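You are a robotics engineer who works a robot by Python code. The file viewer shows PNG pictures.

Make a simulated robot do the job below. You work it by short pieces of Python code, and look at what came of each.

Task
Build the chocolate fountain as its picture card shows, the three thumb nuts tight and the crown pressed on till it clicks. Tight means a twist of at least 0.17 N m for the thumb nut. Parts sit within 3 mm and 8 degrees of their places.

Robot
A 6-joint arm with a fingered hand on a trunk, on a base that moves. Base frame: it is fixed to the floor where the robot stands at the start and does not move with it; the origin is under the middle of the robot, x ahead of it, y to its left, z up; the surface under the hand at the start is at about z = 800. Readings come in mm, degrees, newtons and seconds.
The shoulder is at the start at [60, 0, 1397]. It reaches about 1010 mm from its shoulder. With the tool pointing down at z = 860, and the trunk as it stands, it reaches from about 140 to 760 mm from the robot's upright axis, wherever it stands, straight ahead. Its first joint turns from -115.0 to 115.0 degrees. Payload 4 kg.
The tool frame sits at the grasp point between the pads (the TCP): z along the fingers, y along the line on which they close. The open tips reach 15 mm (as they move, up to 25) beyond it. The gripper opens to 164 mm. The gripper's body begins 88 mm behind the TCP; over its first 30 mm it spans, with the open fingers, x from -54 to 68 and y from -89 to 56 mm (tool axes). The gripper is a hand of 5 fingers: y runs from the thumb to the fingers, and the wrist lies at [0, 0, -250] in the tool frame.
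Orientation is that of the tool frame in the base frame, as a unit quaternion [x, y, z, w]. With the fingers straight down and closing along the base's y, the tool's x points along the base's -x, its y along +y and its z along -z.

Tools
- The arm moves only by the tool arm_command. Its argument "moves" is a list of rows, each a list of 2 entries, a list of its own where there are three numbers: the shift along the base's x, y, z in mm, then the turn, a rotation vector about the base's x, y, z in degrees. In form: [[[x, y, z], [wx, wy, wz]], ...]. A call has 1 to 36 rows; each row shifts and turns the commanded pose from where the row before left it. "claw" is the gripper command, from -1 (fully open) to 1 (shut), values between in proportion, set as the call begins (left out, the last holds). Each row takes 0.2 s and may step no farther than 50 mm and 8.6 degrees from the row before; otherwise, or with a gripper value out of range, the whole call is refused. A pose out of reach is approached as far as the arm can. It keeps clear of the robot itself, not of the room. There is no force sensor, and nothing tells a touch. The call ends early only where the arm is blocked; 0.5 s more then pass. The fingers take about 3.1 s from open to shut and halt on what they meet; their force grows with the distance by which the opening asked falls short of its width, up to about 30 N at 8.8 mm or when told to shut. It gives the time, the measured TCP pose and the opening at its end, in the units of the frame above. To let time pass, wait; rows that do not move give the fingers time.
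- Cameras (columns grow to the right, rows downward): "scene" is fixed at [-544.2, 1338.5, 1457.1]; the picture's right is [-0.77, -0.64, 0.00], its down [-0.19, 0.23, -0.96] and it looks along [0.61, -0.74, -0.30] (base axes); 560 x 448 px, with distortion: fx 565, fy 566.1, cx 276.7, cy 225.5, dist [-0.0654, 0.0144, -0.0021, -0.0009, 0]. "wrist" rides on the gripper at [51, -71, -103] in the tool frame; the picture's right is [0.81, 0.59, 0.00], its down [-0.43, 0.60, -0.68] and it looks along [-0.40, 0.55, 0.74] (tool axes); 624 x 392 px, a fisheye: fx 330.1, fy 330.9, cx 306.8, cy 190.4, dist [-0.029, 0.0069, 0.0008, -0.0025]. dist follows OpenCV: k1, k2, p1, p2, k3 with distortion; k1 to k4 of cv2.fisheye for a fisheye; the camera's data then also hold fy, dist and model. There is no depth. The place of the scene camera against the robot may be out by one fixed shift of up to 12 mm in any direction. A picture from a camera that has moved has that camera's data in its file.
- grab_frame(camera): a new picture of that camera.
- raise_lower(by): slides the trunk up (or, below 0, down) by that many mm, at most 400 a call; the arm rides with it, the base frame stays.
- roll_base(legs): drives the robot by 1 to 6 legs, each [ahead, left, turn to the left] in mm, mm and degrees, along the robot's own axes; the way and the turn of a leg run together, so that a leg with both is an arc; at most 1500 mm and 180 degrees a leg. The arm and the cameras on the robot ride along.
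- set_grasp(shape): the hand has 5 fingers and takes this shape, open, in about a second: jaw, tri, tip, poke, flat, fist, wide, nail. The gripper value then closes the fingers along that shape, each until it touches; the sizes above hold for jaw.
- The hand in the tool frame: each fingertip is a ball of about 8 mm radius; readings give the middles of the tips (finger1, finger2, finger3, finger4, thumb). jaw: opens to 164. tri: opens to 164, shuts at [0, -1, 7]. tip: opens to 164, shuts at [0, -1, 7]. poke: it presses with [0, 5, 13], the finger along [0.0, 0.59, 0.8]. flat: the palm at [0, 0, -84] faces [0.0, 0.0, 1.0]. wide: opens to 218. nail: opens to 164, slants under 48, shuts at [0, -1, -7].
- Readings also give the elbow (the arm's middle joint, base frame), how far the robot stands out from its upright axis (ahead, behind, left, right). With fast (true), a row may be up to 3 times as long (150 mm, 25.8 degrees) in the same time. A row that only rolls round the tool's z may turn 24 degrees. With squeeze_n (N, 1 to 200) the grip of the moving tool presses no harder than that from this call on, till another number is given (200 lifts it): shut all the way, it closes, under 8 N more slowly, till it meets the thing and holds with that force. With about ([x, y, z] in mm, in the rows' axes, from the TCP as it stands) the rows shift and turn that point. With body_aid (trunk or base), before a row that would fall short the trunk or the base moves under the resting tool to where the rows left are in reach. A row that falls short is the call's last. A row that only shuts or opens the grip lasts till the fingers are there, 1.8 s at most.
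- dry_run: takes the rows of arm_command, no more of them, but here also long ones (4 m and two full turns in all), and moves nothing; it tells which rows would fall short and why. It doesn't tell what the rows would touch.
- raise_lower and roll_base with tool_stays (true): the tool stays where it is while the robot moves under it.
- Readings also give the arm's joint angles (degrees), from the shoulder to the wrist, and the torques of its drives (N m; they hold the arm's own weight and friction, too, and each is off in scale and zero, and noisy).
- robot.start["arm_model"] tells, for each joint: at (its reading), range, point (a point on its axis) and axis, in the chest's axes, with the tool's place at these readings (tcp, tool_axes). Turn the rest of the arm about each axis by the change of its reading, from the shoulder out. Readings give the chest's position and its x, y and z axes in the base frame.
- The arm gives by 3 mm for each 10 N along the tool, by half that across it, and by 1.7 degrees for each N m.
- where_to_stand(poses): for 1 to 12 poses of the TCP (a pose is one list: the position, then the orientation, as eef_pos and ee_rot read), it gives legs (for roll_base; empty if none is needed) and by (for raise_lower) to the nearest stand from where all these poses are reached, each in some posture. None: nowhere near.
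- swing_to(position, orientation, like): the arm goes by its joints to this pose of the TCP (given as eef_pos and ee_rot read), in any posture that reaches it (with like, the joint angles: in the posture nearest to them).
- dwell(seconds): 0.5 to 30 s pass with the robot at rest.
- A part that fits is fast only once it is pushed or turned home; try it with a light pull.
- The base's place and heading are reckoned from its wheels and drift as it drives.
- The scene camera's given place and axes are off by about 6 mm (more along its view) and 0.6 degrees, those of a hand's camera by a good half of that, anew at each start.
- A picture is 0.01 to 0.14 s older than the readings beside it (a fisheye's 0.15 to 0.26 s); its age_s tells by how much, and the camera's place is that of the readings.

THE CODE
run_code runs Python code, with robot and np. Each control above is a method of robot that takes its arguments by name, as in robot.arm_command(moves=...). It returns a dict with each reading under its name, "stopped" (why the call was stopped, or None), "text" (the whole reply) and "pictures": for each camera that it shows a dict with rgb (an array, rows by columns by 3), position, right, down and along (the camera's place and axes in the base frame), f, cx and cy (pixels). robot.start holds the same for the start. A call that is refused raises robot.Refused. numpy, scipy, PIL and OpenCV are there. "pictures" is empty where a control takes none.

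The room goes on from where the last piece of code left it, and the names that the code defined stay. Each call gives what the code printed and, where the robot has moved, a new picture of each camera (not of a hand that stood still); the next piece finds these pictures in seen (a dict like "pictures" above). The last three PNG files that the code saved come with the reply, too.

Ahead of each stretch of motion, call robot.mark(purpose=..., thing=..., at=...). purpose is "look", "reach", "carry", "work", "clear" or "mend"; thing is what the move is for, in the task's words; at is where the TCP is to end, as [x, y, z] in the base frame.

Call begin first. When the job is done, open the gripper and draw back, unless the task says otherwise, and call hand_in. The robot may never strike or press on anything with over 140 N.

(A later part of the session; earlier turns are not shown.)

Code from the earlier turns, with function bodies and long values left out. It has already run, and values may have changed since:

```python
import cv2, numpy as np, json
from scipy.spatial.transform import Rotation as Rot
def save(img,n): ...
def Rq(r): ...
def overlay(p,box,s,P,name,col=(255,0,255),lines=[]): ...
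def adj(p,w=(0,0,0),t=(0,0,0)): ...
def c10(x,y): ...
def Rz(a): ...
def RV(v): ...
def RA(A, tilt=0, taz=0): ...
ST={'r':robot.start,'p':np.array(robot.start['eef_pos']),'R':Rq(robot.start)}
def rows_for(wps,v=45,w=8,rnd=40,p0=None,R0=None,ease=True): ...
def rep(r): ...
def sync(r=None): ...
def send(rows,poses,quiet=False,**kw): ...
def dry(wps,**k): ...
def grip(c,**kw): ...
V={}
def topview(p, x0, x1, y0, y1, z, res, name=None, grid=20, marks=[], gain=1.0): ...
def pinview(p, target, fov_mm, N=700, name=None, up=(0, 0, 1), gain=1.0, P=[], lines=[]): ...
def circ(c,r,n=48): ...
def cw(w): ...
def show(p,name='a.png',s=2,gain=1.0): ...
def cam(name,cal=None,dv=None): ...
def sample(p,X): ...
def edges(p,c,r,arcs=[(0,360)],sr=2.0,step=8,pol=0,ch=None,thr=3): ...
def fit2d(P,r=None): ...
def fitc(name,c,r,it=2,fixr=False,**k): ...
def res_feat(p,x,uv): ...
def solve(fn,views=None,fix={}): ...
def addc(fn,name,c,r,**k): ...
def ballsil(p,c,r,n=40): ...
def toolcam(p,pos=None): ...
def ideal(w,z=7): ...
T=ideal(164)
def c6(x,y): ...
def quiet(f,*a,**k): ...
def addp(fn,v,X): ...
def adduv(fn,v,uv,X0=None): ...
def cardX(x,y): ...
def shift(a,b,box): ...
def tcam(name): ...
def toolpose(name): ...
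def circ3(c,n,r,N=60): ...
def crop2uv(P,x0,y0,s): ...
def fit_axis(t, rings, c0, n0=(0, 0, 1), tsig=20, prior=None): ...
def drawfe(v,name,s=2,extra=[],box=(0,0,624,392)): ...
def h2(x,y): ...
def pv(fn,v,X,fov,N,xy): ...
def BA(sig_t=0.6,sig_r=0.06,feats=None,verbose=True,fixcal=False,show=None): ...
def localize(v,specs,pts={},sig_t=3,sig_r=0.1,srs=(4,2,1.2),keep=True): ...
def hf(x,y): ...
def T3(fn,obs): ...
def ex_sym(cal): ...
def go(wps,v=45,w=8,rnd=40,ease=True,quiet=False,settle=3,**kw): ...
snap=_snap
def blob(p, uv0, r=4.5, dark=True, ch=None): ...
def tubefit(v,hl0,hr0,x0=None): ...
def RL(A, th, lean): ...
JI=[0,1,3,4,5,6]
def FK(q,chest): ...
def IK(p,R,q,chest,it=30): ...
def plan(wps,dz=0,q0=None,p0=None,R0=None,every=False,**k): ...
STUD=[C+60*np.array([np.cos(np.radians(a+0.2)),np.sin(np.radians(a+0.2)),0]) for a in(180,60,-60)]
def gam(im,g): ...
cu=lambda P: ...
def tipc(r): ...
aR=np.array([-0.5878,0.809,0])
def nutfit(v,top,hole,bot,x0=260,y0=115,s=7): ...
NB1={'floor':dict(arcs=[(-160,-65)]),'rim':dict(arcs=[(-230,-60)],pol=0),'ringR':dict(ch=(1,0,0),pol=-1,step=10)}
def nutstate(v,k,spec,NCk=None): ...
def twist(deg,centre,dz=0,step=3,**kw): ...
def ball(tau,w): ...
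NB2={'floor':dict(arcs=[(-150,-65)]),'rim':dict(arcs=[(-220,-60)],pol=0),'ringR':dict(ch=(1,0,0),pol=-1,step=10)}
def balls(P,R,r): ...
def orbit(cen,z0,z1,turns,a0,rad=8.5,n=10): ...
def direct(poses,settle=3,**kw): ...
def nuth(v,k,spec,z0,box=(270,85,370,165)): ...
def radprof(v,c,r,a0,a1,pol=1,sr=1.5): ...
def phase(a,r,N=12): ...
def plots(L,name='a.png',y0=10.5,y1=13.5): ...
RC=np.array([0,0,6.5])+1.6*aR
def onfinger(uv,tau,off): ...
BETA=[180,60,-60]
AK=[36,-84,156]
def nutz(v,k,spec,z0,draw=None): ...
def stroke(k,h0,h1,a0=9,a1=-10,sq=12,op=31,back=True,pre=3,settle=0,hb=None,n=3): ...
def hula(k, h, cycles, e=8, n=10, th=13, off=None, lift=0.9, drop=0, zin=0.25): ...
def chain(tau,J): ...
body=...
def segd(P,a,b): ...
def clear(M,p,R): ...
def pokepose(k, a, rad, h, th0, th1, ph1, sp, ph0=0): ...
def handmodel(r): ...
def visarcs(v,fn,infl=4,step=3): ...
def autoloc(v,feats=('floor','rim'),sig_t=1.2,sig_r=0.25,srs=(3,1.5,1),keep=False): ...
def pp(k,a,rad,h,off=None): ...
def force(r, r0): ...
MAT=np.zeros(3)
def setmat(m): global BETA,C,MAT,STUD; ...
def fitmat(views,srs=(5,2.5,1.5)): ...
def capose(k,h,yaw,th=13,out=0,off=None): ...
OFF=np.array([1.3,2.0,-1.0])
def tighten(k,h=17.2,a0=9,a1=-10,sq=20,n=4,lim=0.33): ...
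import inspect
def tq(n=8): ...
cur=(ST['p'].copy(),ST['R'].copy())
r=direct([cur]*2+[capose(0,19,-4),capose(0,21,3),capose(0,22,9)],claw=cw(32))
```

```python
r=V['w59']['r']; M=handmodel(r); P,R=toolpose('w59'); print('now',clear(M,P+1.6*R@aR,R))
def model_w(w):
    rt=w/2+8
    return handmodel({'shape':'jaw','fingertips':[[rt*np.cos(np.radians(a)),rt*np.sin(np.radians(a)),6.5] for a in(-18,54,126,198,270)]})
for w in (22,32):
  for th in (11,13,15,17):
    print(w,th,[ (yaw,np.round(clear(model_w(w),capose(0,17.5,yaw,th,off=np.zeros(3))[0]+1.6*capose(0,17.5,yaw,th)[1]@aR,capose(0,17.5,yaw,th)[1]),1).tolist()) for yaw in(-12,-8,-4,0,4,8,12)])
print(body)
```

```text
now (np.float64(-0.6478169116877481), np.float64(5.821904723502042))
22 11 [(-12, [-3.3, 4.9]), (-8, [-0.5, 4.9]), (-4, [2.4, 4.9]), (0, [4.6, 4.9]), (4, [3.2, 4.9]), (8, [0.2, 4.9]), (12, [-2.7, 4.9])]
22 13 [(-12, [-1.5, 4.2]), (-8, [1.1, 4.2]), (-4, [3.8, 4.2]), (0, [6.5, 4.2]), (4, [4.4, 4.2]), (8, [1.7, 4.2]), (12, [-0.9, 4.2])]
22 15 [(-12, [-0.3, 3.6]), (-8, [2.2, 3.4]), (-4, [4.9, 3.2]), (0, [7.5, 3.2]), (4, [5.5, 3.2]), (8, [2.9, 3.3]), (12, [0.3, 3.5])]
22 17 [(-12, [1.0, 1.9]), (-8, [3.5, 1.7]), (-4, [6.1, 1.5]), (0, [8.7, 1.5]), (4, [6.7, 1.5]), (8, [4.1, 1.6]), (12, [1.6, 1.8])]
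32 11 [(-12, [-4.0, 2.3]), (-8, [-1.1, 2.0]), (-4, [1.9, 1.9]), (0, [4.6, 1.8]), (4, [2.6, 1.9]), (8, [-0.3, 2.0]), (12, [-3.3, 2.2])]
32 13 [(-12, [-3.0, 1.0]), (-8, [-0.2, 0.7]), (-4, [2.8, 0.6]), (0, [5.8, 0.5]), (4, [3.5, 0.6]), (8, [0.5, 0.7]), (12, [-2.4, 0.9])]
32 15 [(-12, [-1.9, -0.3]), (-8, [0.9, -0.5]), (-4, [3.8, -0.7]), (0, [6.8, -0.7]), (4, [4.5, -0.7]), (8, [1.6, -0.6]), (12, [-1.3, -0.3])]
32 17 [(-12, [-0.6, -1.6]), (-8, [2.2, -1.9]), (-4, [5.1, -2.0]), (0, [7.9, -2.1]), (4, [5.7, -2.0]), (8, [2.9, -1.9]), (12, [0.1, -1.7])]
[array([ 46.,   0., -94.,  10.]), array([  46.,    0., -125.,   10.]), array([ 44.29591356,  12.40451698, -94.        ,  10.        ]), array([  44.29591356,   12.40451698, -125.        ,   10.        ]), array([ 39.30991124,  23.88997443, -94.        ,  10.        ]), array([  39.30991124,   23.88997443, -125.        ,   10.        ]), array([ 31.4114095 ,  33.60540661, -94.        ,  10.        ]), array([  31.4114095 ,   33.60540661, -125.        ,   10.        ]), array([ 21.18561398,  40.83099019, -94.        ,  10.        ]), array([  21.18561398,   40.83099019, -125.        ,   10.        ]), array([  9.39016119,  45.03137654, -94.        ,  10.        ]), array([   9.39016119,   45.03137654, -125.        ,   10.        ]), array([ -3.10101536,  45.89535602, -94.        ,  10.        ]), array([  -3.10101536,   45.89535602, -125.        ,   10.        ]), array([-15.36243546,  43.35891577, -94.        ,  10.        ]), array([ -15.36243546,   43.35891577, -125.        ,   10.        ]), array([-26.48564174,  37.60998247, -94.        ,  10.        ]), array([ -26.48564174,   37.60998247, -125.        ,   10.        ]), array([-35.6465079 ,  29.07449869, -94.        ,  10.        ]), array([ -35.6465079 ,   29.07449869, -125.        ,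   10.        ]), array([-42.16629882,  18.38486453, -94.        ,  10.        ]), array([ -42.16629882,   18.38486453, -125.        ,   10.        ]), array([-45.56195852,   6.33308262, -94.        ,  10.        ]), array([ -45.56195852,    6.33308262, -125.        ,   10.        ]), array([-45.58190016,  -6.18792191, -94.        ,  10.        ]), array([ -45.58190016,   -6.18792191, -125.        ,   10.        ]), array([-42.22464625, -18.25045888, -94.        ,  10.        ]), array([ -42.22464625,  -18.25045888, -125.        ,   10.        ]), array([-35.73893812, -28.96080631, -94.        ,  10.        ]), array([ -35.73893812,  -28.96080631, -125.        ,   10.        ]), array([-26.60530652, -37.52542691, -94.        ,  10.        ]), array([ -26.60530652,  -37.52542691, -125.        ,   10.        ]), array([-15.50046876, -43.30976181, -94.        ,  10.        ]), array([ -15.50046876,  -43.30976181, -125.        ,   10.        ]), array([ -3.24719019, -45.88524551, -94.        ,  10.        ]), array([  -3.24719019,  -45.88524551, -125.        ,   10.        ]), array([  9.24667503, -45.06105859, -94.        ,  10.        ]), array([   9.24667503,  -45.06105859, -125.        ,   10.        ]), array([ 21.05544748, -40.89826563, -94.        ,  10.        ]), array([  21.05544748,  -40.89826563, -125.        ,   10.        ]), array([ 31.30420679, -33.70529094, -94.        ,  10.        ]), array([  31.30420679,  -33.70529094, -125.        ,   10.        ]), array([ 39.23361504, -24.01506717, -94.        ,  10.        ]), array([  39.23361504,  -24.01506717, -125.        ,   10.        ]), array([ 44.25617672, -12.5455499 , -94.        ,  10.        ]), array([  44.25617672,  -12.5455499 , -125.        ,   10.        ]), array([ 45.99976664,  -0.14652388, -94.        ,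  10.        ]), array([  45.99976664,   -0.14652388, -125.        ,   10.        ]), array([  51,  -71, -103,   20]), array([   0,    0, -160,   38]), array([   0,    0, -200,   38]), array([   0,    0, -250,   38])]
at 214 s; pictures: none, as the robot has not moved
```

```python
robot.mark(purpose='work',thing='thumb nut',at=np.round(capose(0,16.5,-7)[0]).tolist())
def tighten2(k,off,h=16.5,a0=5,a1=-7,sq=30,n=3,th=13,lim=0.45,op=29):
    cp=lambda h_,a: capose(k,h_,a,th,off=np.array(off))
    r=direct([cp(h+1.5,a0),cp(h,a0)],settle=0,quiet=True,claw=cw(op)); print('pre',r['joint torques'],np.round(np.array(r['eef_pos'])-ST['p'],1)); b=[r['joint torques'][6]]
    r=direct([cp(h,a0)],settle=2,quiet=True,claw=1,squeeze_n=sq); print('grip',r['grip_width'],r['joint torques'],np.round(np.array(r['eef_pos'])-ST['p'],1))
    out=[]
    def pr(r,a):
        T=np.array(r['fingertips']); print(round(a,1),r['joint torques'],'err',np.round(np.array(r['eef_pos'])-ST['p'],1),np.round(np.degrees(Rot.from_matrix(Rq(r)@ST['R'].T).as_rotvec()),1),'tip az',np.round((np.degrees(np.arctan2(T[:,1],T[:,0]))-[-18,54,126,198,270]+180)%360-180),np.round(T[:,2],1))
    pr(r,a0)
    for i in range(1,n+1):
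        a=a0+(a1-a0)*i/n; r=direct([cp(h,a)],settle=0,quiet=True); out.append(r['joint torques'][6]); pr(r,a)
        if abs(out[-1]-0.055)>lim: break
    return out
tighten2(0,[0.3,1.3,-1])
```

```text
pre [0.32, -19.17, -0.69, -1.35, -0.07, 0.28, 0.0] [-2.6 -0.   2.4]
grip 29.8 [0.27, -20.29, -0.26, -4.02, -0.24, 0.42, 0.09] [-1.1  0.1  4.6]
5 [0.27, -20.29, -0.26, -4.02, -0.24, 0.42, 0.09] err [-1.1  0.1  4.6] [-0.  -0.6  0. ] tip az [-3. -3.  7. -4.  1.] [4.2 3.6 2.1 3.4 4.3]
1.0 [0.06, -19.11, -0.19, -3.72, -0.03, 0.01, 0.17] err [-0.7  0.2  4.8] [-0.2 -0.4 -0.1] tip az [-5. -9.  2. -6.  1.] [3.7 2.8 1.9 2.9 4.3]
-3.0 [0.97, -19.73, -0.18, -3.37, 0.03, -0.02, 0.23] err [-0.6  0.2  4.7] [-0.4 -0.6  0.3] tip az [-5. -9.  2. -6.  1.] [3.7 2.8 1.9 2.9 4.3]
-7.0 [1.09, -18.84, -0.96, -3.1, 0.09, 0.01, 0.28] err [-1.  -0.3  4. ] [-0.1 -0.6  0.4] tip az [-5. -0.  2. -6.  1.] [3.7 3.  1.9 2.9 4.3]
at 218 s; pictures: scene, wrist
```

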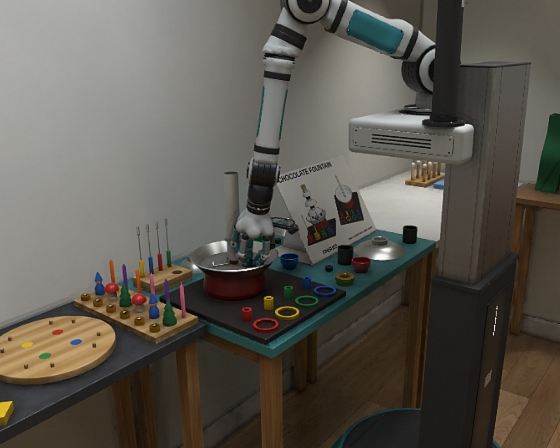

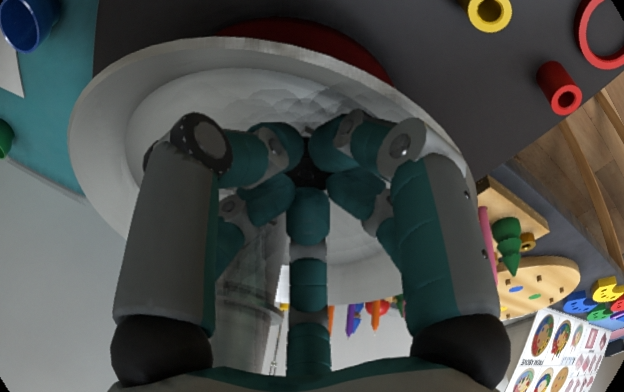

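```python
snap('w60'); print(V['w60']['r']['fingertips'],V['w60']['r']['joint angles'],V['w60']['r']['chest position']); P,R=localize('w60',NB2,sig_t=1.2,sig_r=0.3,srs=(2,1.2,1),keep=False)
print('ring',P+R@RC-STUD[0]); print('balls',np.round(P+(np.array(V['w60']['r']['fingertips'])+1.6*aR)@R.T-STUD[0],1)); print(clear(handmodel(V['w60']['r']),P+1.6*R@aR,R))
show(V['w60'],'b.png',2,1.6)
a=gam(overlay(cam('w60'),(250,100,370,230),7,[],'a.png',lines=[circ(STUD[0]+[0,0,19.8],11.8)]),1.9); save(a,'a.png')
```

```text
[[15.7, -6.7, 3.7], [9.0, 12.3, 3.0], [-7.9, 10.2, 1.9], [-14.7, -3.1, 2.9], [0.2, -17.3, 4.3]] [-49.5, 57.5, 0.0, 113.0, -81.4, 11.4, 65.3] [1.5, 3.1, 1397.6]
w60 dv [-0.32  0.42  0.8   1.48 -2.26  0.78] {'floor': (26, 26, 0.14), 'rim': (53, 53, 0.18), 'ringR': (15, 15, 0.07)} tcp [394.6 316.5 916.6] cmd [395.  316.8 913. ]
ring [-0.09193184  0.97185185 19.0740635 ]
balls [[-17.3   1.4  17.9]
 [ -3.9  16.   21.3]
 [ 10.    7.2  26. ]
 [ 10.8  -7.8  25.6]
 [ -7.8 -14.6  20. ]]
(np.float64(3.8886808153495487), np.float64(7.100425775337996))
at 218 s; pictures: b.png, a.png
```

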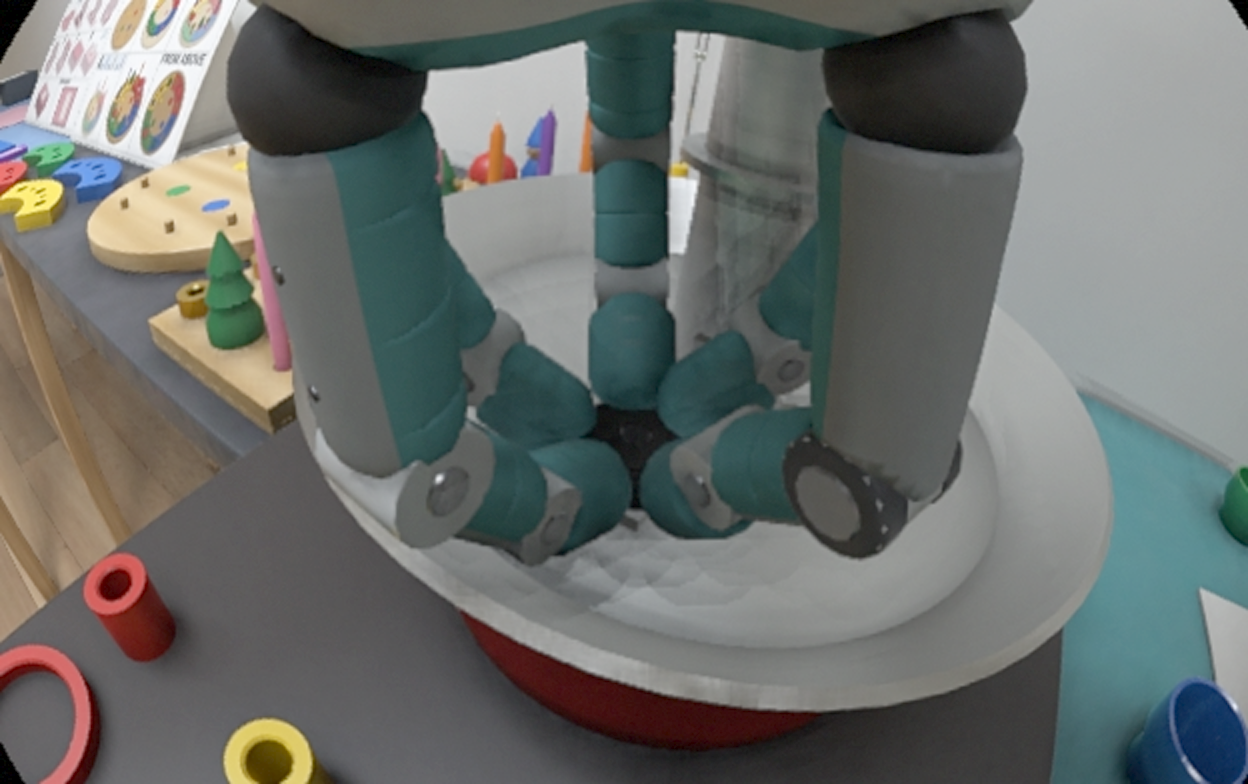

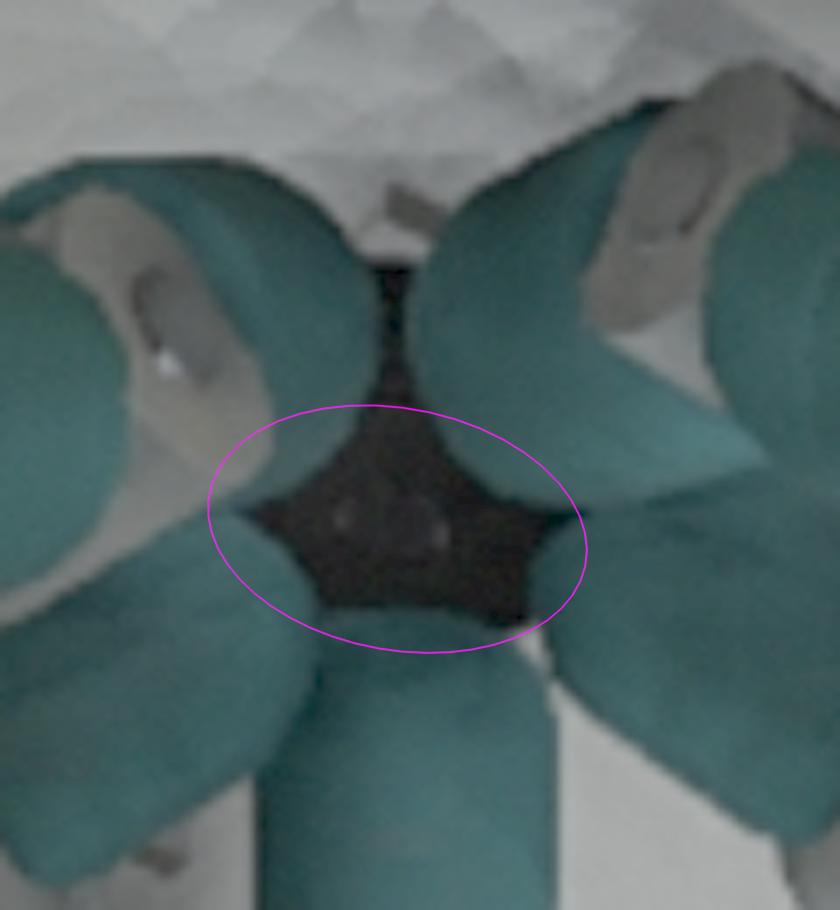

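```python
print(JI)
rs=[(k,v['r']) for k,v in V.items() if 'r' in v and 'joint torques' in v['r'] and k.startswith('w')]
def greg(r):
    p_,R_,pts,axs=FK(r['joint angles'],np.array(r['chest position'])); g=np.array([0,0,9.81])
    return p_,R_,np.array(pts),np.array(axs)
p_,R_,pts,axs=greg(rs[-1][1]); print(np.round(pts),np.round(axs,2))
for k,r in rs: print(k,r['t'],r['shape'],np.round(r['joint angles']).astype(int).tolist(),r['joint torques'])
```

```text
[0, 1, 3, 4, 5, 6]
[[  60.    3. 1298.]
 [  60.    3. 1398.]
 [ 266.  245. 1555.]
 [ 305.  290. 1434.]
 [ 335.  325. 1163.]
 [ 352.  323. 1095.]] [[ 0.    0.   -1.  ]
 [-0.76  0.65 -0.  ]
 [-0.76  0.65 -0.  ]
 [ 0.11  0.13 -0.99]
 [-0.75 -0.64 -0.16]
 [ 0.24 -0.03 -0.97]]
w0 0.0 jaw [20, 34, 0, 117, 0, 29, -110] [0.07, -18.54, -0.14, -6.55, -0.15, 0.16, -0.01]
w1 2.6 jaw [50, 17, 0, 137, 0, 26, -85] [0.23, -14.32, -0.63, -4.89, -0.13, 0.23, 0.03]
w2 5.2 jaw [48, 63, 0, 106, -1, 11, -83] [-0.3, -21.54, -0.37, -3.49, -0.08, 0.03, -0.06]
w3 6.5 jaw [47, 73, 0, 98, -1, 9, -82] [-0.26, -23.51, -0.92, -2.42, -0.03, -0.08, 0.06]
w4 7.3 jaw [48, 73, 0, 97, -1, 9, -83] [-0.57, -22.33, -0.98, -2.93, -0.06, -0.09, 0.12]
w5 9.0 jaw [47, 74, 0, 97, -1, 9, -82] [-0.49, -22.03, -0.09, -2.65, -0.17, 0.32, 0.06]
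w6 10.3 jaw [47, 68, 0, 102, -1, 10, -82] [0.59, -21.89, 0.12, -3.05, -0.11, 0.24, 0.03]
w7 14.8 jaw [-28, 37, 0, 126, 0, 17, -33] [0.29, -18.26, -0.58, -4.69, -0.15, 0.01, 0.08]
w8 16.4 jaw [-36, 48, 0, 104, 0, 27, 10] [0.04, -23.09, -0.2, -5.09, 0.0, 0.05, 0.0]
w9 17.7 jaw [-36, 57, 0, 100, 0, 22, 11] [0.16, -23.14, -0.28, -4.99, -0.01, -0.02, 0.05]
w9b 17.7 jaw [-36, 57, 0, 100, 0, 22, 11] [0.16, -23.14, -0.28, -4.99, -0.01, -0.02, 0.05]
w10 18.1 jaw [-36, 57, 0, 101, 0, 22, 11] [-0.05, -23.57, -0.59, -4.39, 0.11, -0.02, 0.03]
w11 19.4 jaw [-36, 59, 0, 100, 0, 21, 10] [0.22, -22.55, -0.09, -3.6, -0.3, 0.43, 0.09]
w12 20.7 jaw [-36, 62, 0, 98, 0, 20, 10] [-0.04, -20.87, -0.61, -3.92, -0.01, 0.09, 0.06]
w13 24.3 jaw [-36, 51, 0, 104, 0, 25, 11] [-0.2, -22.69, -0.83, -5.06, -0.04, 0.17, -0.02]
w14 25.7 jaw [-32, 46, 0, 91, 0, 43, -13] [0.89, -22.65, -0.65, -7.85, -0.25, 0.02, 0.04]
w15 27.5 jaw [-31, 70, 0, 57, 0, 53, -13] [-0.69, -28.28, 0.29, -8.05, -0.08, 0.11, 0.03]
w16 29.9 jaw [-31, 71, 0, 57, 0, 52, -13] [-0.17, -28.31, -0.16, -8.28, -0.08, 0.1, 0.08]
w17 31.4 jaw [-31, 66, 0, 60, 0, 54, -13] [-0.15, -27.93, -0.63, -8.78, -0.04, 0.19, 0.09]
w18 34.0 jaw [-36, 30, 0, 109, 0, 41, 6] [-0.05, -19.25, -0.03, -8.38, -0.06, 0.17, -0.03]
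w19 35.2 jaw [-36, 33, 0, 109, 0, 38, 6] [-0.2, -20.36, -0.53, -6.64, -0.15, 0.13, 0.1]
w20 35.7 jaw [-36, 33, 0, 109, 0, 38, 6] [0.15, -19.63, -0.6, -8.25, -0.08, 0.13, 0.06]
w21 38.4 jaw [-36, 36, 0, 109, 0, 36, 6] [0.05, -19.21, 0.17, -6.67, -0.12, 0.15, 0.1]
w22 41.7 jaw [-36, 29, 0, 109, 0, 43, 6] [-0.29, -19.44, -0.76, -7.38, -0.09, 0.02, 0.06]
w23 44.1 jaw [-11, 43, 0, 91, 0, 47, -15] [-0.83, -23.01, -0.81, -8.2, -0.23, 0.25, 0.1]
w24 46.2 jaw [-8, 60, 0, 76, 0, 44, -23] [0.14, -26.63, -0.58, -7.75, -0.06, 0.19, 0.06]
w25 49.6 jaw [-8, 57, 0, 76, 0, 47, -23] [0.55, -26.73, 0.22, -8.78, -0.2, 0.08, 0.04]
w26 53.3 jaw [-36, 13, 0, 98, 0, 69, 3] [0.0, -17.54, -0.27, -10.65, 0.03, 0.21, 0.03]
w27 57.7 jaw [-36, 30, 0, 110, 1, 39, 3] [0.28, -20.21, -0.52, -8.26, -0.05, 0.19, 0.01]
w28 59.2 jaw [-36, 32, 0, 109, 2, 39, 2] [-0.03, -21.06, -0.01, -7.93, 0.01, 0.19, 0.11]
w29 60.7 jaw [-36, 33, 0, 109, 2, 38, 2] [1.89, -16.12, -0.42, -5.0, -0.55, 0.05, 0.07]
w30 61.8 jaw [-36, 32, 0, 108, 2, 39, 2] [-0.18, -21.56, 0.11, -6.97, -0.04, 0.08, 0.0]
w31 64.5 jaw [-36, 34, 0, 108, 2, 37, 2] [0.25, -20.36, -0.28, -6.93, -0.07, 0.21, 0.12]
w32 71.3 jaw [-24, 62, 0, 136, -161, 29, 135] [-0.5, -17.11, -0.25, 1.85, 0.06, 0.31, -0.1]
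w33 73.0 jaw [-23, 73, 0, 126, -162, 30, 135] [-0.34, -18.18, -0.19, 2.62, -0.09, 0.27, 0.09]
w34 74.6 jaw [-23, 74, 0, 126, -162, 30, 135] [0.04, -18.43, -0.92, 1.6, -0.06, 0.32, 0.02]
w35 76.4 jaw [-23, 68, 0, 130, -162, 30, 134] [-0.38, -17.3, -0.29, 1.68, -0.03, 0.3, 0.08]
w36 79.7 jaw [-46, 54, 0, 116, -82, 9, 55] [0.07, -20.61, -0.39, -3.44, -0.13, 0.24, 0.0]
w37 81.2 jaw [-46, 56, 0, 115, -86, 9, 59] [-0.02, -20.84, 0.04, -2.65, -0.11, 0.35, 0.06]
w38 82.9 jaw [-46, 57, 0, 114, -87, 9, 60] [-0.97, -20.22, -0.82, -3.46, -0.08, -0.56, 0.03]
w39 84.2 jaw [-47, 57, 0, 112, -72, 11, 56] [-0.13, -19.04, -0.48, -3.31, -0.09, -0.06, 0.0]
w40 85.4 jaw [-46, 57, 0, 113, -71, 11, 55] [-0.65, -24.57, -0.16, -4.86, -0.15, 0.14, 0.05]
w41 88.4 jaw [-47, 53, 0, 116, -87, 12, 64] [-0.4, -20.64, -0.97, -3.26, -0.06, 0.28, 0.11]
w42 90.1 jaw [-53, 56, 0, 121, -123, 28, 104] [-0.01, -20.32, -0.67, -2.61, -0.09, 0.73, -0.08]
w43 94.7 jaw [-53, 58, 0, 120, -123, 29, 104] [-2.03, -15.71, -0.83, 0.8, -0.13, -1.25, 0.0]
w44 100.6 jaw [-54, 58, 0, 120, -123, 29, 105] [-1.91, -17.13, -0.01, -0.2, -0.17, -1.06, 0.08]
w45 104.5 jaw [-48, 58, 0, 116, -114, 15, 89] [-1.54, -17.91, -0.53, -0.47, -0.14, -0.65, 0.07]
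w46 106.1 jaw [-45, 57, 0, 115, -109, 8, 72] [-0.39, -21.69, -0.38, -2.82, -0.07, 0.3, -0.04]
w47 124.2 jaw [-45, 57, 0, 115, -106, 8, 70] [0.34, -20.87, -0.34, -3.09, 0.01, 0.35, 0.05]
w48 132.6 jaw [-46, 57, 0, 114, -90, 9, 64] [0.26, -21.35, -0.65, -2.88, -0.23, 0.28, 0.07]
w49 152.4 jaw [-46, 57, 0, 114, -89, 10, 62] [-0.18, -17.88, -0.36, -3.3, -0.25, 0.22, 0.05]
w50 153.1 jaw [-46, 57, 0, 114, -89, 9, 62] [-0.24, -20.3, -0.11, -3.23, -0.18, 0.01, 0.0]
w51 157.7 poke [-56, 44, 0, 131, -113, 18, 96] [0.15, -17.99, 0.16, -2.49, -0.11, 0.5, -0.02]
w52 162.3 poke [-47, 58, 0, 120, -129, 21, -5] [0.4, -19.78, -0.51, -1.78, -0.17, 0.51, 0.02]
w53 183.4 poke [-50, 56, 0, 118, -114, 14, -17] [1.1, -20.45, -0.53, -3.02, -0.15, 1.07, 0.16]
w54 190.5 poke [-49, 57, 0, 117, -113, 14, -18] [2.06, -22.16, -0.08, -3.15, -0.25, 1.75, 0.09]
w55 194.6 poke [-49, 57, 0, 117, -112, 15, -19] [-11.76, -18.8, -0.75, -0.76, -0.71, -5.34, -0.07]
w56 199.0 poke [-56, 42, 0, 131, -98, 13, 18] [0.13, -16.3, -0.63, -2.61, -0.01, 0.29, 0.02]
w57 205.1 jaw [-48, 56, 0, 115, -102, 8, 69] [0.1, -21.17, -0.25, -2.95, -0.07, 0.36, 0.11]
w58 211.0 jaw [-49, 58, 0, 112, -72, 12, 59] [-1.57, -25.83, -0.26, -5.58, 0.11, -0.12, 0.04]
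w59 214.2 jaw [-48, 56, 0, 115, -102, 8, 69] [-0.02, -20.6, -0.28, -2.85, -0.22, 0.32, 0.05]
w60 217.9 jaw [-50, 58, 0, 113, -81, 11, 65] [1.09, -18.84, -0.96, -3.1, 0.09, 0.01, 0.28]
at 218 s; pictures: none, as the robot has not moved
```

```python
def capose2(k,h,yaw,ly,th=13,off=None):
    R=RL(AK[k]+MAT[2]+yaw,th,BETA[k]+ly)
    return STUD[k]+[0,0,h]-R@RC+(OFF if off is None else np.array(off)),R
M=handmodel(V['w60']['r'])
for yaw,ly in[(-7,-7),(-11,-11),(-11,-17),(-15,-27)]:
    p,R=capose2(0,19,yaw,ly,off=[0,1,0]); print(yaw,ly,np.round(clear(M,p+1.6*R@aR,R),1))
def prt(r,a):
    T=np.array(r['fingertips']); print(a,r['joint torques'],'err',np.round(np.array(r['eef_pos'])-ST['p'],1),'tip az',np.round((np.degrees(np.arctan2(T[:,1],T[:,0]))-[-18,54,126,198,270]+180)%360-180),np.round(T[:,2],1))
for yaw,ly in[(-11,-17),(-15,-27)]:
    r=direct([capose2(0,16.5,yaw,ly,off=[0.3,1.3,-1])],settle=0,quiet=True); prt(r,yaw)
    if r['joint torques'][6]>0.42: break
```

```text
-7 -7 [2.7 7.3]
-11 -11 [0.4 7.4]
-11 -17 [0.5 7.5]
-15 -27 [-2.  8.]
-11 [0.54, -19.41, -0.34, -3.57, 0.09, 0.46, 0.3] err [-1.3  1.1  5.2] tip az [-5. 17.  3. -4.  1.] [3.7 2.9 3.1 3.1 4.3]
-15 [0.34, -17.65, -0.57, -1.99, -0.17, 0.13, 0.2] err [ 0.8 -0.3  5.8] tip az [-10.  13.  -4.   7.  -1.] [3.9 3.1 2.9 2.8 0.5]
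at 219 s; pictures: scene, wrist
```

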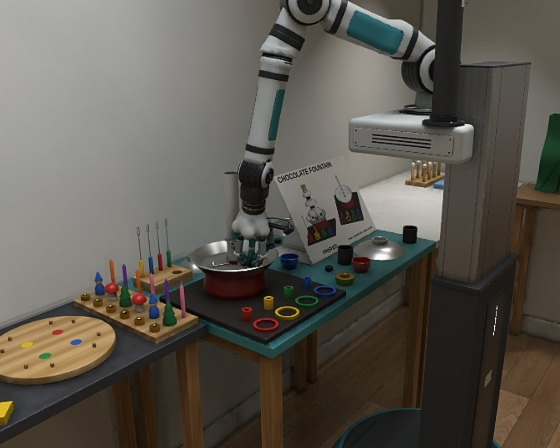

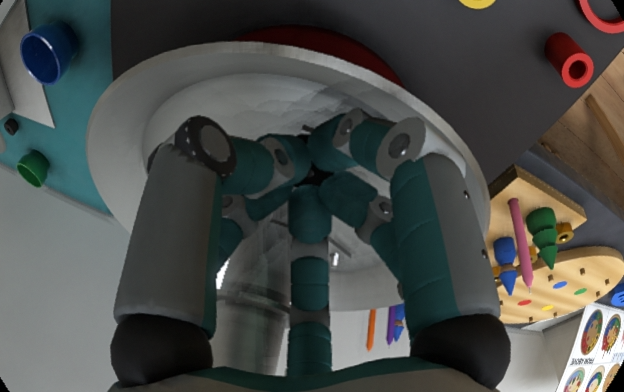

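```python
robot.mark(purpose='clear',thing='thumb nut',at=np.round(capose(0,23,4)[0]).tolist())
o=[0.3,1.3,-1]
r=direct([capose2(0,19,-11,-17,off=o),capose2(0,22,-4,-4,off=o),capose2(0,23,4,4,off=o)],claw=cw(36))
print(r['fingertips'])
snap('w61'); zt,im=nutz('w61',0,NB2,19.9); show(V['w61'],'b.png',2,1.6)
```

```text
t 220.7 pos [393.9, 313.8, 921.5] err [-1.3 -2.5  2. ] [-0.3  0.2  0.1] grip 36.2 stop None
  J [-48.2, 56.3, 0.0, 114.9, -91.1, 9.3, 63.4] T [0.64, -20.52, -0.77, -2.38, -0.01, 0.31, 0.03]
[[24.4, -7.8, 6.9], [16.3, 21.1, 6.7], [-16.6, 21.0, 6.4], [-24.6, -7.6, 5.9], [0.4, -25.6, 6.8]]
w61 dv [ 0.01  0.01  0.18  0.71 -0.98 -0.84] {'floor': (25, 26, 0.19), 'rim': (41, 42, 0.19), 'ringR': (27, 27, 0.11)} tcp [394.6 313.3 921.3] cmd [395.2 316.3 919.5]
nut top 19.81 n 40 phase ((0.105, 9.0), 0.273) ring [-0.3 -1.8 23.8]
at 221 s; pictures: scene, wrist, a.png, b.png
```

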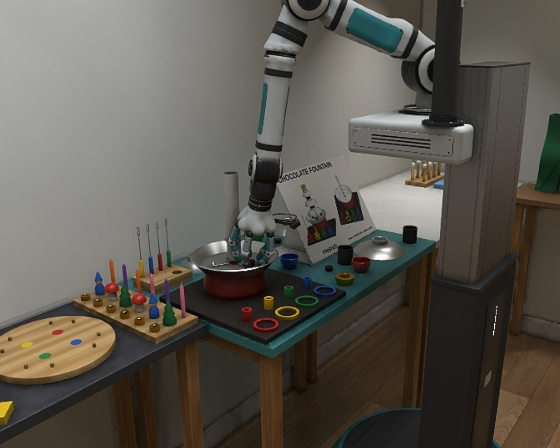

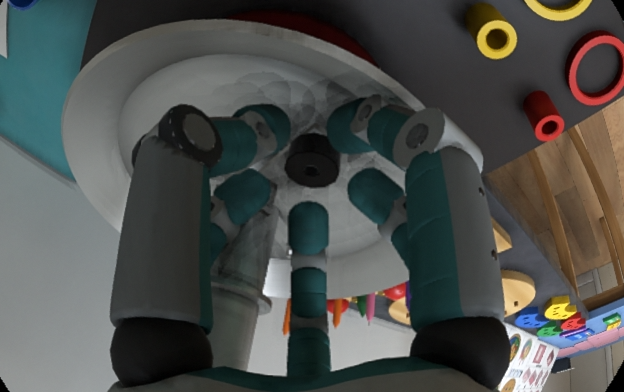

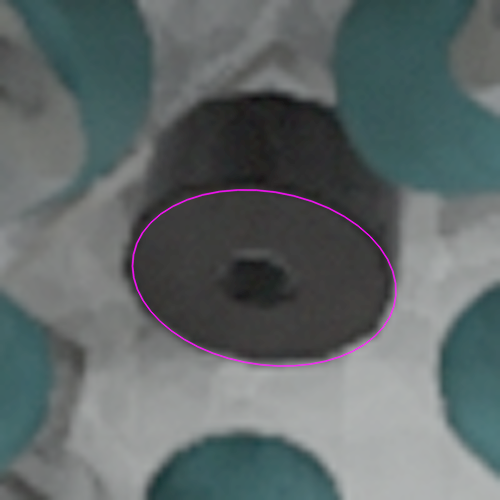

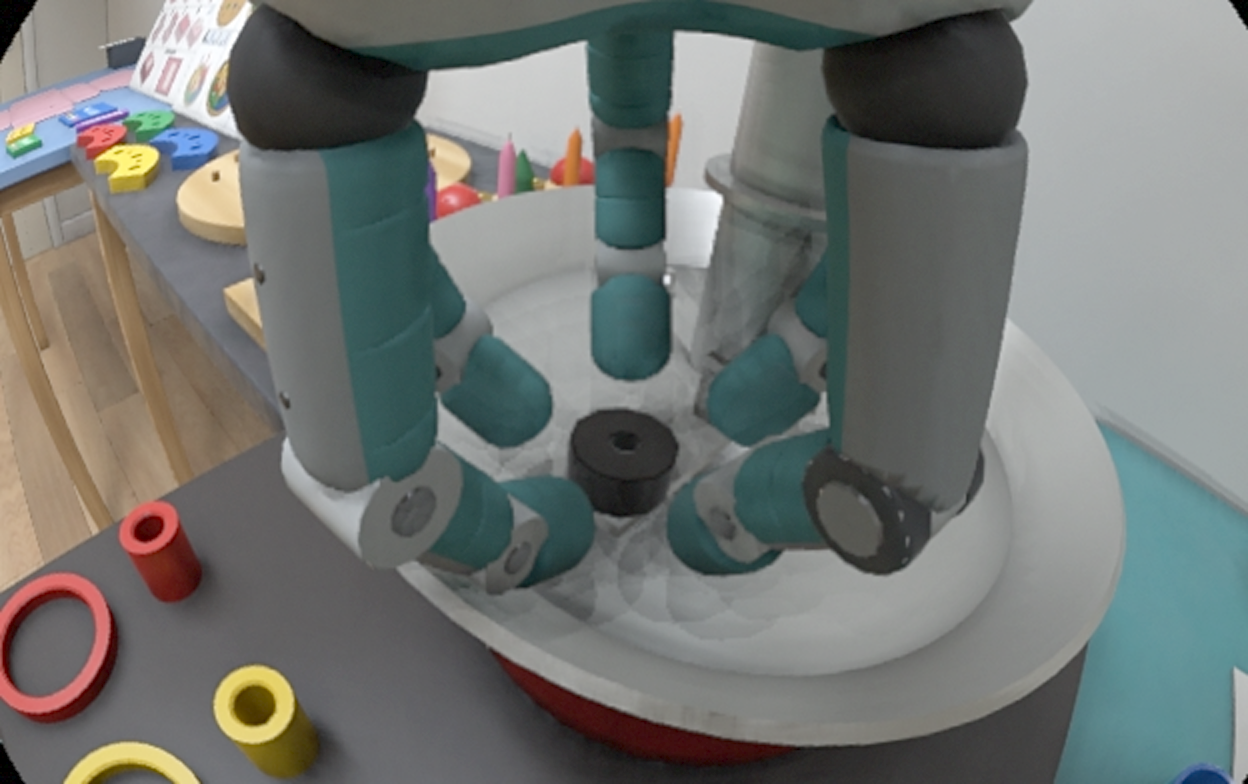

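```python
for op in (28,22):
  print(op,[(yaw,np.round(clear(model_w(op),capose(0,15.5,yaw,13,off=np.zeros(3))[0]+1.6*capose(0,15.5,yaw,13)[1]@aR,capose(0,15.5,yaw,13)[1]),1).tolist()) for yaw in(-9,-6,0,6,8)])
robot.mark(purpose='work',thing='thumb nut',at=np.round(capose(0,15,-8)[0]).tolist())
o=[0.8,2.3,-1.5]
r=direct([capose2(0,22,6,6,off=o),capose2(0,22,6,6,off=o),capose2(0,18,6,6,off=o),capose2(0,15.3,6,6,off=o)],claw=cw(29),settle=3)
snap('w62'); P,R=localize('w62',NB2,sig_t=1.2,sig_r=0.3,srs=(2,1.2,1),keep=False)
print('ring',P+R@RC-STUD[0]); print('balls',np.round(P+(np.array(r['fingertips'])+1.6*aR)@R.T-STUD[0],1))
```

```text
28 [(-9, [-0.5, 1.1]), (-6, [1.7, 1.0]), (0, [6.3, 0.9]), (6, [2.5, 0.9]), (8, [1.0, 1.0])]
22 [(-9, [-0.0, 2.2]), (-6, [2.1, 2.2]), (0, [6.5, 2.2]), (6, [2.8, 2.2]), (8, [1.4, 2.2])]
t 222.6 pos [393.2, 314.7, 917.9] err [-2.5 -2.5  6.6] [-0.3 -0.3 -0.3] grip 31.0 stop None
  J [-48.3, 57.0, 0.0, 114.4, -96.6, 9.2, 67.3] T [0.9, -16.15, -0.61, -2.65, -0.2, 0.32, 0.06]
w62 dv [-0.02 -0.08  0.12  0.   -2.88 -1.06] {'floor': (26, 26, 0.11), 'rim': (42, 44, 0.15), 'ringR': (26, 26, 0.12)} tcp [394.8 314.9 917.7] cmd [395.7 317.2 911.3]
ring [-0.0845932  -0.04890178 20.17237348]
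balls [[-18.3  -1.8  18.3]
 [ -7.1  15.7  21.2]
 [ 10.7   9.6  27.5]
 [ 12.4  -8.5  26.8]
 [ -4.  -17.9  20.8]]
at 223 s; pictures: scene, wrist
```

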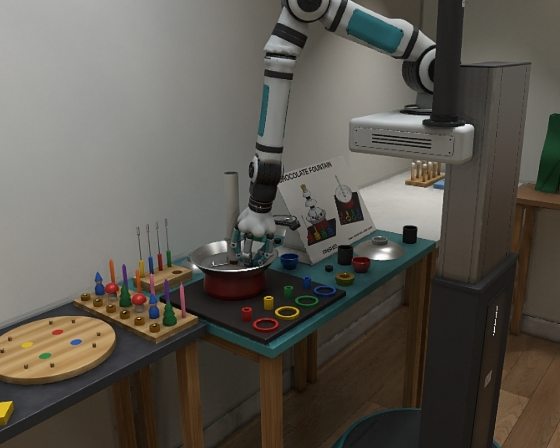

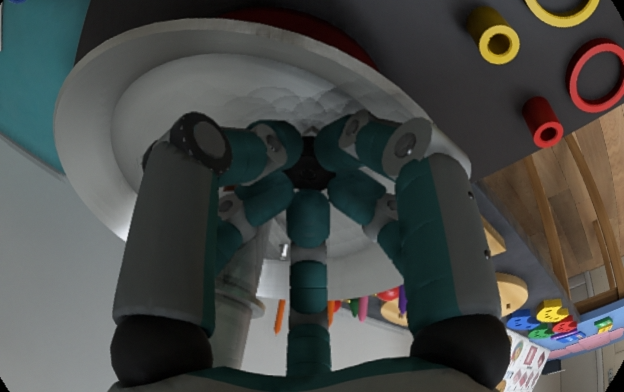

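```python
robot.mark(purpose='mend',thing='thumb nut',at=np.round(capose(0,16.5,6)[0]).tolist())
o=[1.5,2.5,-1.5]
r=direct([capose2(0,20,6,6,off=o),capose2(0,21,6,6,off=o),capose2(0,21,6,6,off=o)],claw=cw(33),settle=1); print(r['fingertips'])
T=np.array(r['fingertips']); 
if np.hypot(T[:,0],T[:,1]).min()>22.5:
    r=direct([capose2(0,18,6,6,off=o),capose2(0,16,6,6,off=o)],settle=3)
snap('w63'); P,R=localize('w63',NB2,sig_t=1.2,sig_r=0.3,srs=(2,1.2,1),keep=False)
print('ring',P+R@RC-STUD[0]); print('balls',np.round(P+(np.array(r['fingertips'])+1.6*aR)@R.T-STUD[0],1))
```

```text
t 223.9 pos [395.1, 316.1, 920.2] err [-1.3 -1.3  3.2] [-0.3  0.  -0.3] grip 32.7 stop None
  J [-48.1, 56.7, 0.0, 114.5, -93.8, 9.0, 64.4] T [0.61, -21.17, -0.62, -3.41, -0.12, 0.65, -0.04]
[[20.8, -6.3, 5.7], [10.1, 15.5, 4.0], [-9.7, 13.1, 2.3], [-15.2, -5.1, 2.8], [0.0, -20.1, 4.9]]
w63 dv [-0.04 -0.05  0.19  0.4  -1.02 -1.63] {'floor': (25, 26, 0.11), 'rim': (42, 44, 0.12), 'ringR': (26, 26, 0.1)} tcp [396.2 315.2 919.5] cmd [396.4 317.4 917. ]
ring [ 1.35113243  0.2738334  21.95125147]
balls [[-20.   -1.2  17.8]
 [ -5.4  17.6  23.2]
 [ 12.5  10.8  29. ]
 [ 13.9  -8.2  28.5]
 [ -3.4 -19.3  22.2]]
at 224 s; pictures: scene, wrist
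```

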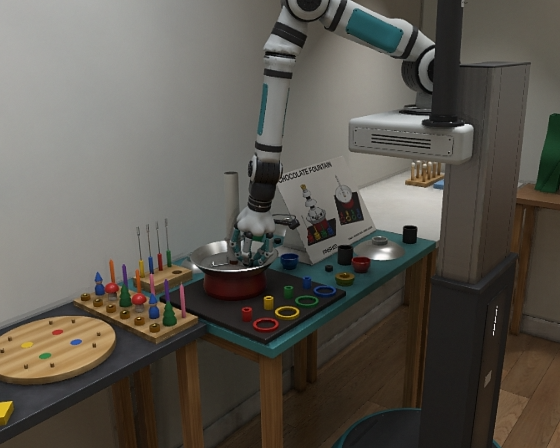

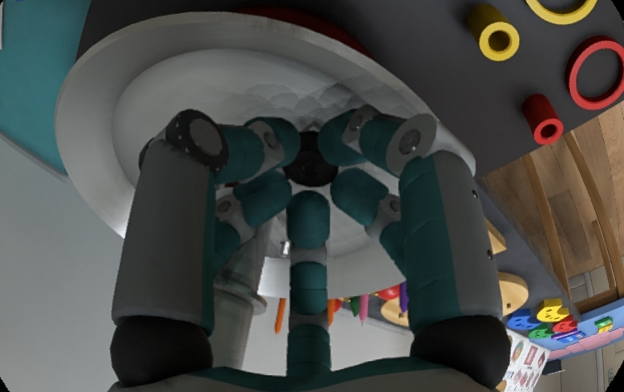

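```python
o=[1.0,2.5,-1.5]
r=direct([capose2(0,24,5,5,off=o),capose2(0,25,5,5,off=o)],claw=cw(41),settle=1); print(r['fingertips'])
T=np.array(r['fingertips'])
if np.hypot(T[:,0],T[:,1]).min()>26:
    r=direct([capose2(0,25,5,5,off=o)],claw=cw(33),settle=1); print(r['fingertips']); T=np.array(r['fingertips'])
    if np.hypot(T[:,0],T[:,1]).min()>22.5:
        r=direct([capose2(0,20,6,6,off=o),capose2(0,16,6,6,off=o)],settle=3)
snap('w64'); P,R=localize('w64',NB2,sig_t=1.2,sig_r=0.3,srs=(2,1.2,1),keep=False)
print('ring',P+R@RC-STUD[0]); print('balls',np.round(P+(np.array(r['fingertips'])+1.6*aR)@R.T-STUD[0],1))
```

```text
t 225.0 pos [394.8, 316.9, 925.8] err [-1.1 -0.5  4.8] [-0.3  0.   0.2] grip 41.3 stop None
  J [-48.3, 55.9, 0.0, 114.9, -90.1, 9.1, 61.2] T [-0.21, -20.85, -0.17, -2.89, -0.19, 0.25, 0.02]
[[25.8, -7.8, 5.7], [16.6, 22.2, 5.7], [-15.9, 22.0, 6.2], [-24.9, -7.9, 6.4], [0.6, -27.9, 5.2]]
t 226.3 pos [394.8, 316.8, 925.8] err [-1.1 -0.6  4.8] [-0.3  0.   0.2] grip 33.7 stop None
  J [-48.3, 55.9, 0.0, 114.9, -90.1, 9.1, 61.2] T [0.28, -20.41, -0.61, -3.12, -0.31, 0.34, 0.0]
[[23.0, -6.6, 6.1], [14.4, 19.2, 6.3], [-14.6, 19.3, 6.2], [-22.5, -7.0, 5.7], [-0.6, -24.4, 5.6]]
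t 227.5 pos [394.3, 315.2, 915.2] err [-1.6 -2.2  3.2] [-0.1 -0.1 -0.4] grip 33.9 stop None
  J [-48.2, 57.3, 0.0, 114.4, -98.6, 9.1, 69.2] T [-0.34, -20.12, -0.52, -1.54, 0.0, -0.06, 0.1]
w64 dv [ 0.08 -0.03  0.11  0.29 -1.44 -1.53] {'floor': (27, 27, 0.11), 'rim': (39, 41, 0.12), 'ringR': (26, 26, 0.17)} tcp [395.6 314.9 915. ] cmd [395.9 317.4 912. ]
ring [7.35299229e-01 4.94880723e-03 1.75109685e+01]
balls [[-22.2  -1.8  12.6]
 [ -8.6  22.6  17. ]
 [ 18.7  15.5  22.3]
 [ 20.4 -11.9  22.7]
 [ -4.2 -23.9  16.9]]
at 228 s; pictures: scene, wrist
```

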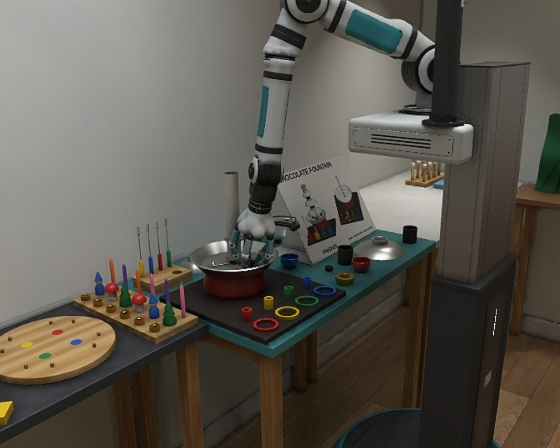

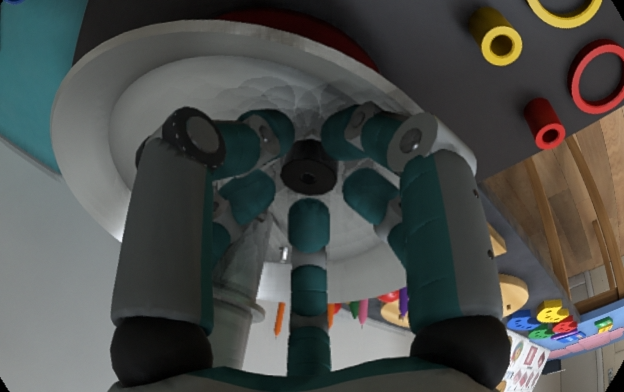

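```python
robot.mark(purpose='work',thing='thumb nut',at=np.round(capose(0,15,-8)[0]).tolist())
o=[0.8,2.5,-3.3]
r=direct([capose2(0,16,6,6,off=o)],settle=3,claw=1,squeeze_n=22,quiet=True); prt(r,6); print(np.round(np.hypot(*np.array(r['fingertips'])[:,:2].T),1),r['grip_width'])
for yaw in (1,-3.5,-8):
    r=direct([capose2(0,16,yaw,yaw,off=o)],settle=0,quiet=True); prt(r,yaw)
    if r['joint torques'][6]>0.45: break
snap('w65'); P,R=localize('w65',NB2,sig_t=1.2,sig_r=0.3,srs=(2,1.2,1),keep=False)
print('ring',P+R@RC-STUD[0]); print('balls',np.round(P+(np.array(r['fingertips'])+1.6*aR)@R.T-STUD[0],1))
```

```text
6 [0.04, -20.94, -0.47, -2.84, -0.1, 0.14, 0.06] err [-1.6 -1.3  2.2] tip az [ 3.  3. -3.  2. -1.] [3.4 6.3 5.9 5.3 5.8]
[18.5 17.3 16.  17.2 18. ] 22.7
1 [-1.98, -21.24, -0.04, -2.23, 0.29, -0.4, -0.07] err [-1.3 -1.4  2.2] tip az [-3. -5. -6.  0. -1.] [5.1 4.4 5.9 6.  5.8]
-3.5 [-1.87, -21.62, -0.69, -1.77, 0.03, -0.53, 0.27] err [-1.5 -1.7  2.2] tip az [-0. -7. -4. -6. -1.] [4.4 4.9 6.  4.7 5.8]
-8 [-1.49, -21.65, -0.09, -3.79, -0.35, -0.43, 0.46] err [-1.8 -1.6  1.9] tip az [-6. -7. -8. -6. -1.] [3.4 4.9 5.4 5.5 5.8]
w65 dv [ 0.07 -0.04  0.72  0.22 -2.78 -1.39] {'floor': (24, 24, 0.11), 'rim': (51, 52, 0.14), 'ringR': (14, 14, 0.07)} tcp [394.9 315.5 911.5] cmd [395.5 318.1 910.2]
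ring [ 0.16031786 -0.04785678 13.9709531 ]
balls [[-18.    0.4  13. ]
 [ -4.9  15.7  13.9]
 [ 13.    9.8  17.6]
 [ 12.8 -10.3  18.2]
 [ -7.5 -16.3  13.6]]
at 231 s; pictures: scene, wrist
```

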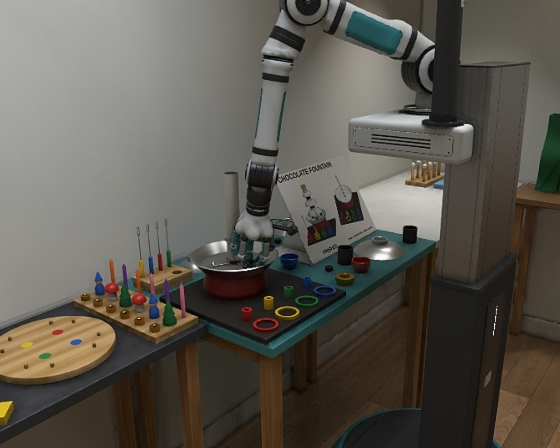

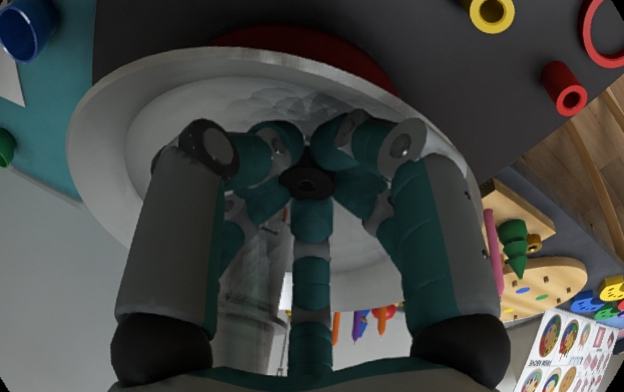

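```python
s=snap('s66','scene'); sc=cam('s66')
N2=np.array([344.5,23.5,815.])
im,back=pinview(sc,N2+[0,0,-5],220,N=770,name='a.png',gain=1.5,lines=[circ(N2,12)])
R2=RL(22,13,93)
pg2=np.r_[N2[:2],813.5]-R2@RC
o=[0.8,2.5,-3.3]
p1,R1=capose2(0,20,-3,-3,off=o)
wps=[(p1,R1),(p1-45*R1[:,2],R1),(p1+[-40,0,65],R1),(np.array([345,150,950.]),RL(26,13,125)),(pg2-60*R2[:,2]+[0,0,15],R2),(pg2-38*R2[:,2],R2)]
plan(wps); print(pg2)
# at stud 1
AK[1]=-12
p,R=capose(1,20,0); print(p); q=IK(p,R,[-42,60,0,90,-20,40,-20],np.array(ST['r']['chest position'])); print(np.round(q[0]),q[1])
for a in range(0,360,45):
    p,R=pp(1,a,15.5,18); q=IK(p,R,[-42,60,0,90,-20,40,-20],np.array(ST['r']['chest position'])); print(a,np.round(q[0]),round(q[1],1))
```

```text
end [ -17.   66.  126. -124.   15.   85.] min [ -52.   46.  112. -124.   10.   52.] max [-17.  66. 133. -70.  15.  85.] step 3.4 err 0.0
[342.93927686  24.37417465 819.95057641]
[488.66222394 371.00796864 916.91987049]
[-42.  73.   0.  71.  -5.  49.  23.] 0.0014699753731626027
0 [-43.  78.   0.  61.  -5.  58. -12.] 0.0
45 [-44.  78.   0.  61.  -6.  59. -11.] 0.0
90 [-45.  80.   0.  58.  -6.  64. -11.] 0.0
135 [-44.  82.   0.  55.  -7.  70. -11.] 0.0
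180 [-44.  84.   0.  52.  -8.  73. -11.] 0.0
225 [-43.  83.   0.  52.  -8.  71. -12.] 0.0
270 [-42.  81.   0.  55.  -7.  66. -13.] 0.0
315 [-42.  79.   0.  59.  -6.  60. -13.] 0.0
at 231 s; pictures: a.png
```

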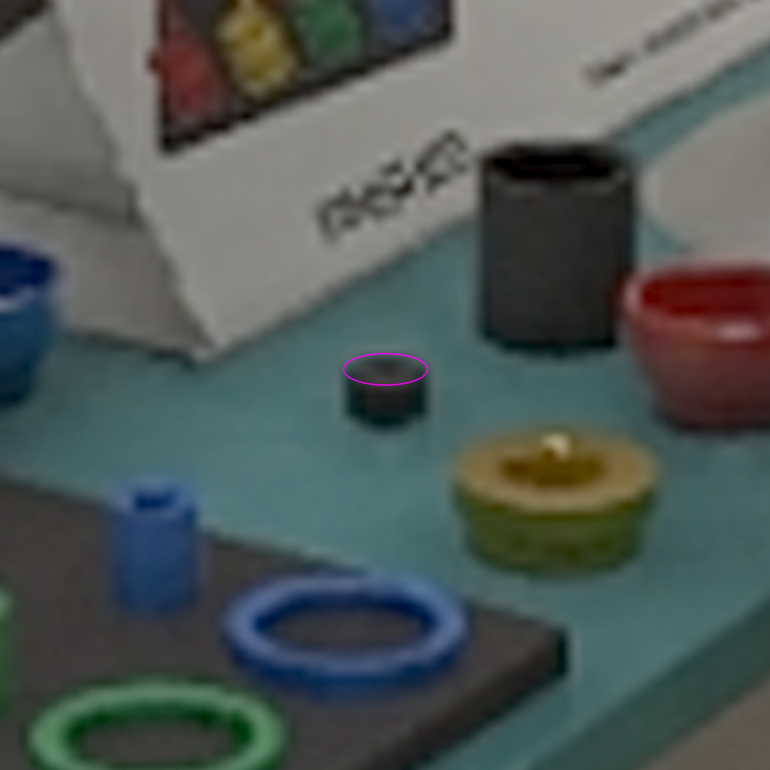

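```python
robot.mark(purpose='clear',thing='thumb nut',at=np.round(p1+[-40,0,65]).tolist())
r=direct([capose2(0,17,-8,-8,off=o),capose2(0,21,-6,-6,off=o)],settle=0,claw=cw(37),quiet=True); print(r['fingertips'],r['joint torques'])
robot.mark(purpose='reach',thing='thumb nut',at=np.round(pg2).tolist())
p1,R1=capose2(0,30,-2,-2,off=o)
wps=[(p1,R1),(p1-35*R1[:,2],R1),(p1+[-40,0,55],R1),(np.array([345,150,950.]),RL(26,13,125)),(pg2-60*R2[:,2]+[0,0,15],R2),(pg2-38*R2[:,2],R2)]
r=go(wps,v=40,w=8,rnd=30)
snap('w66'); show(V['w66'],'a.png',2,1.4); print(r['fingertips'])
```

```text
[[19.0, -7.8, 4.5], [12.6, 13.9, 5.2], [-9.7, 16.0, 6.1], [-19.9, -3.9, 6.2], [0.4, -21.7, 6.6]] [0.07, -21.99, -0.13, -3.38, -0.02, 0.34, 0.08]
t 235.0 pos [339.8, 31.6, 861.2] err [-2.7 -1.3  4.2] [-0.3  0.2 -0. ] grip 36.5 stop None
  J [-17.6, 65.5, 0.0, 126.6, -123.4, 15.4, 84.5] T [-1.01, -18.14, -0.76, 0.62, 0.04, 0.24, -0.03]
[[25.3, -9.0, 6.9], [15.0, 21.0, 6.6], [-16.3, 21.8, 5.8], [-25.5, -7.1, 6.8], [0.4, -26.2, 6.4]]
at 235 s; pictures: scene, wrist, a.png
```

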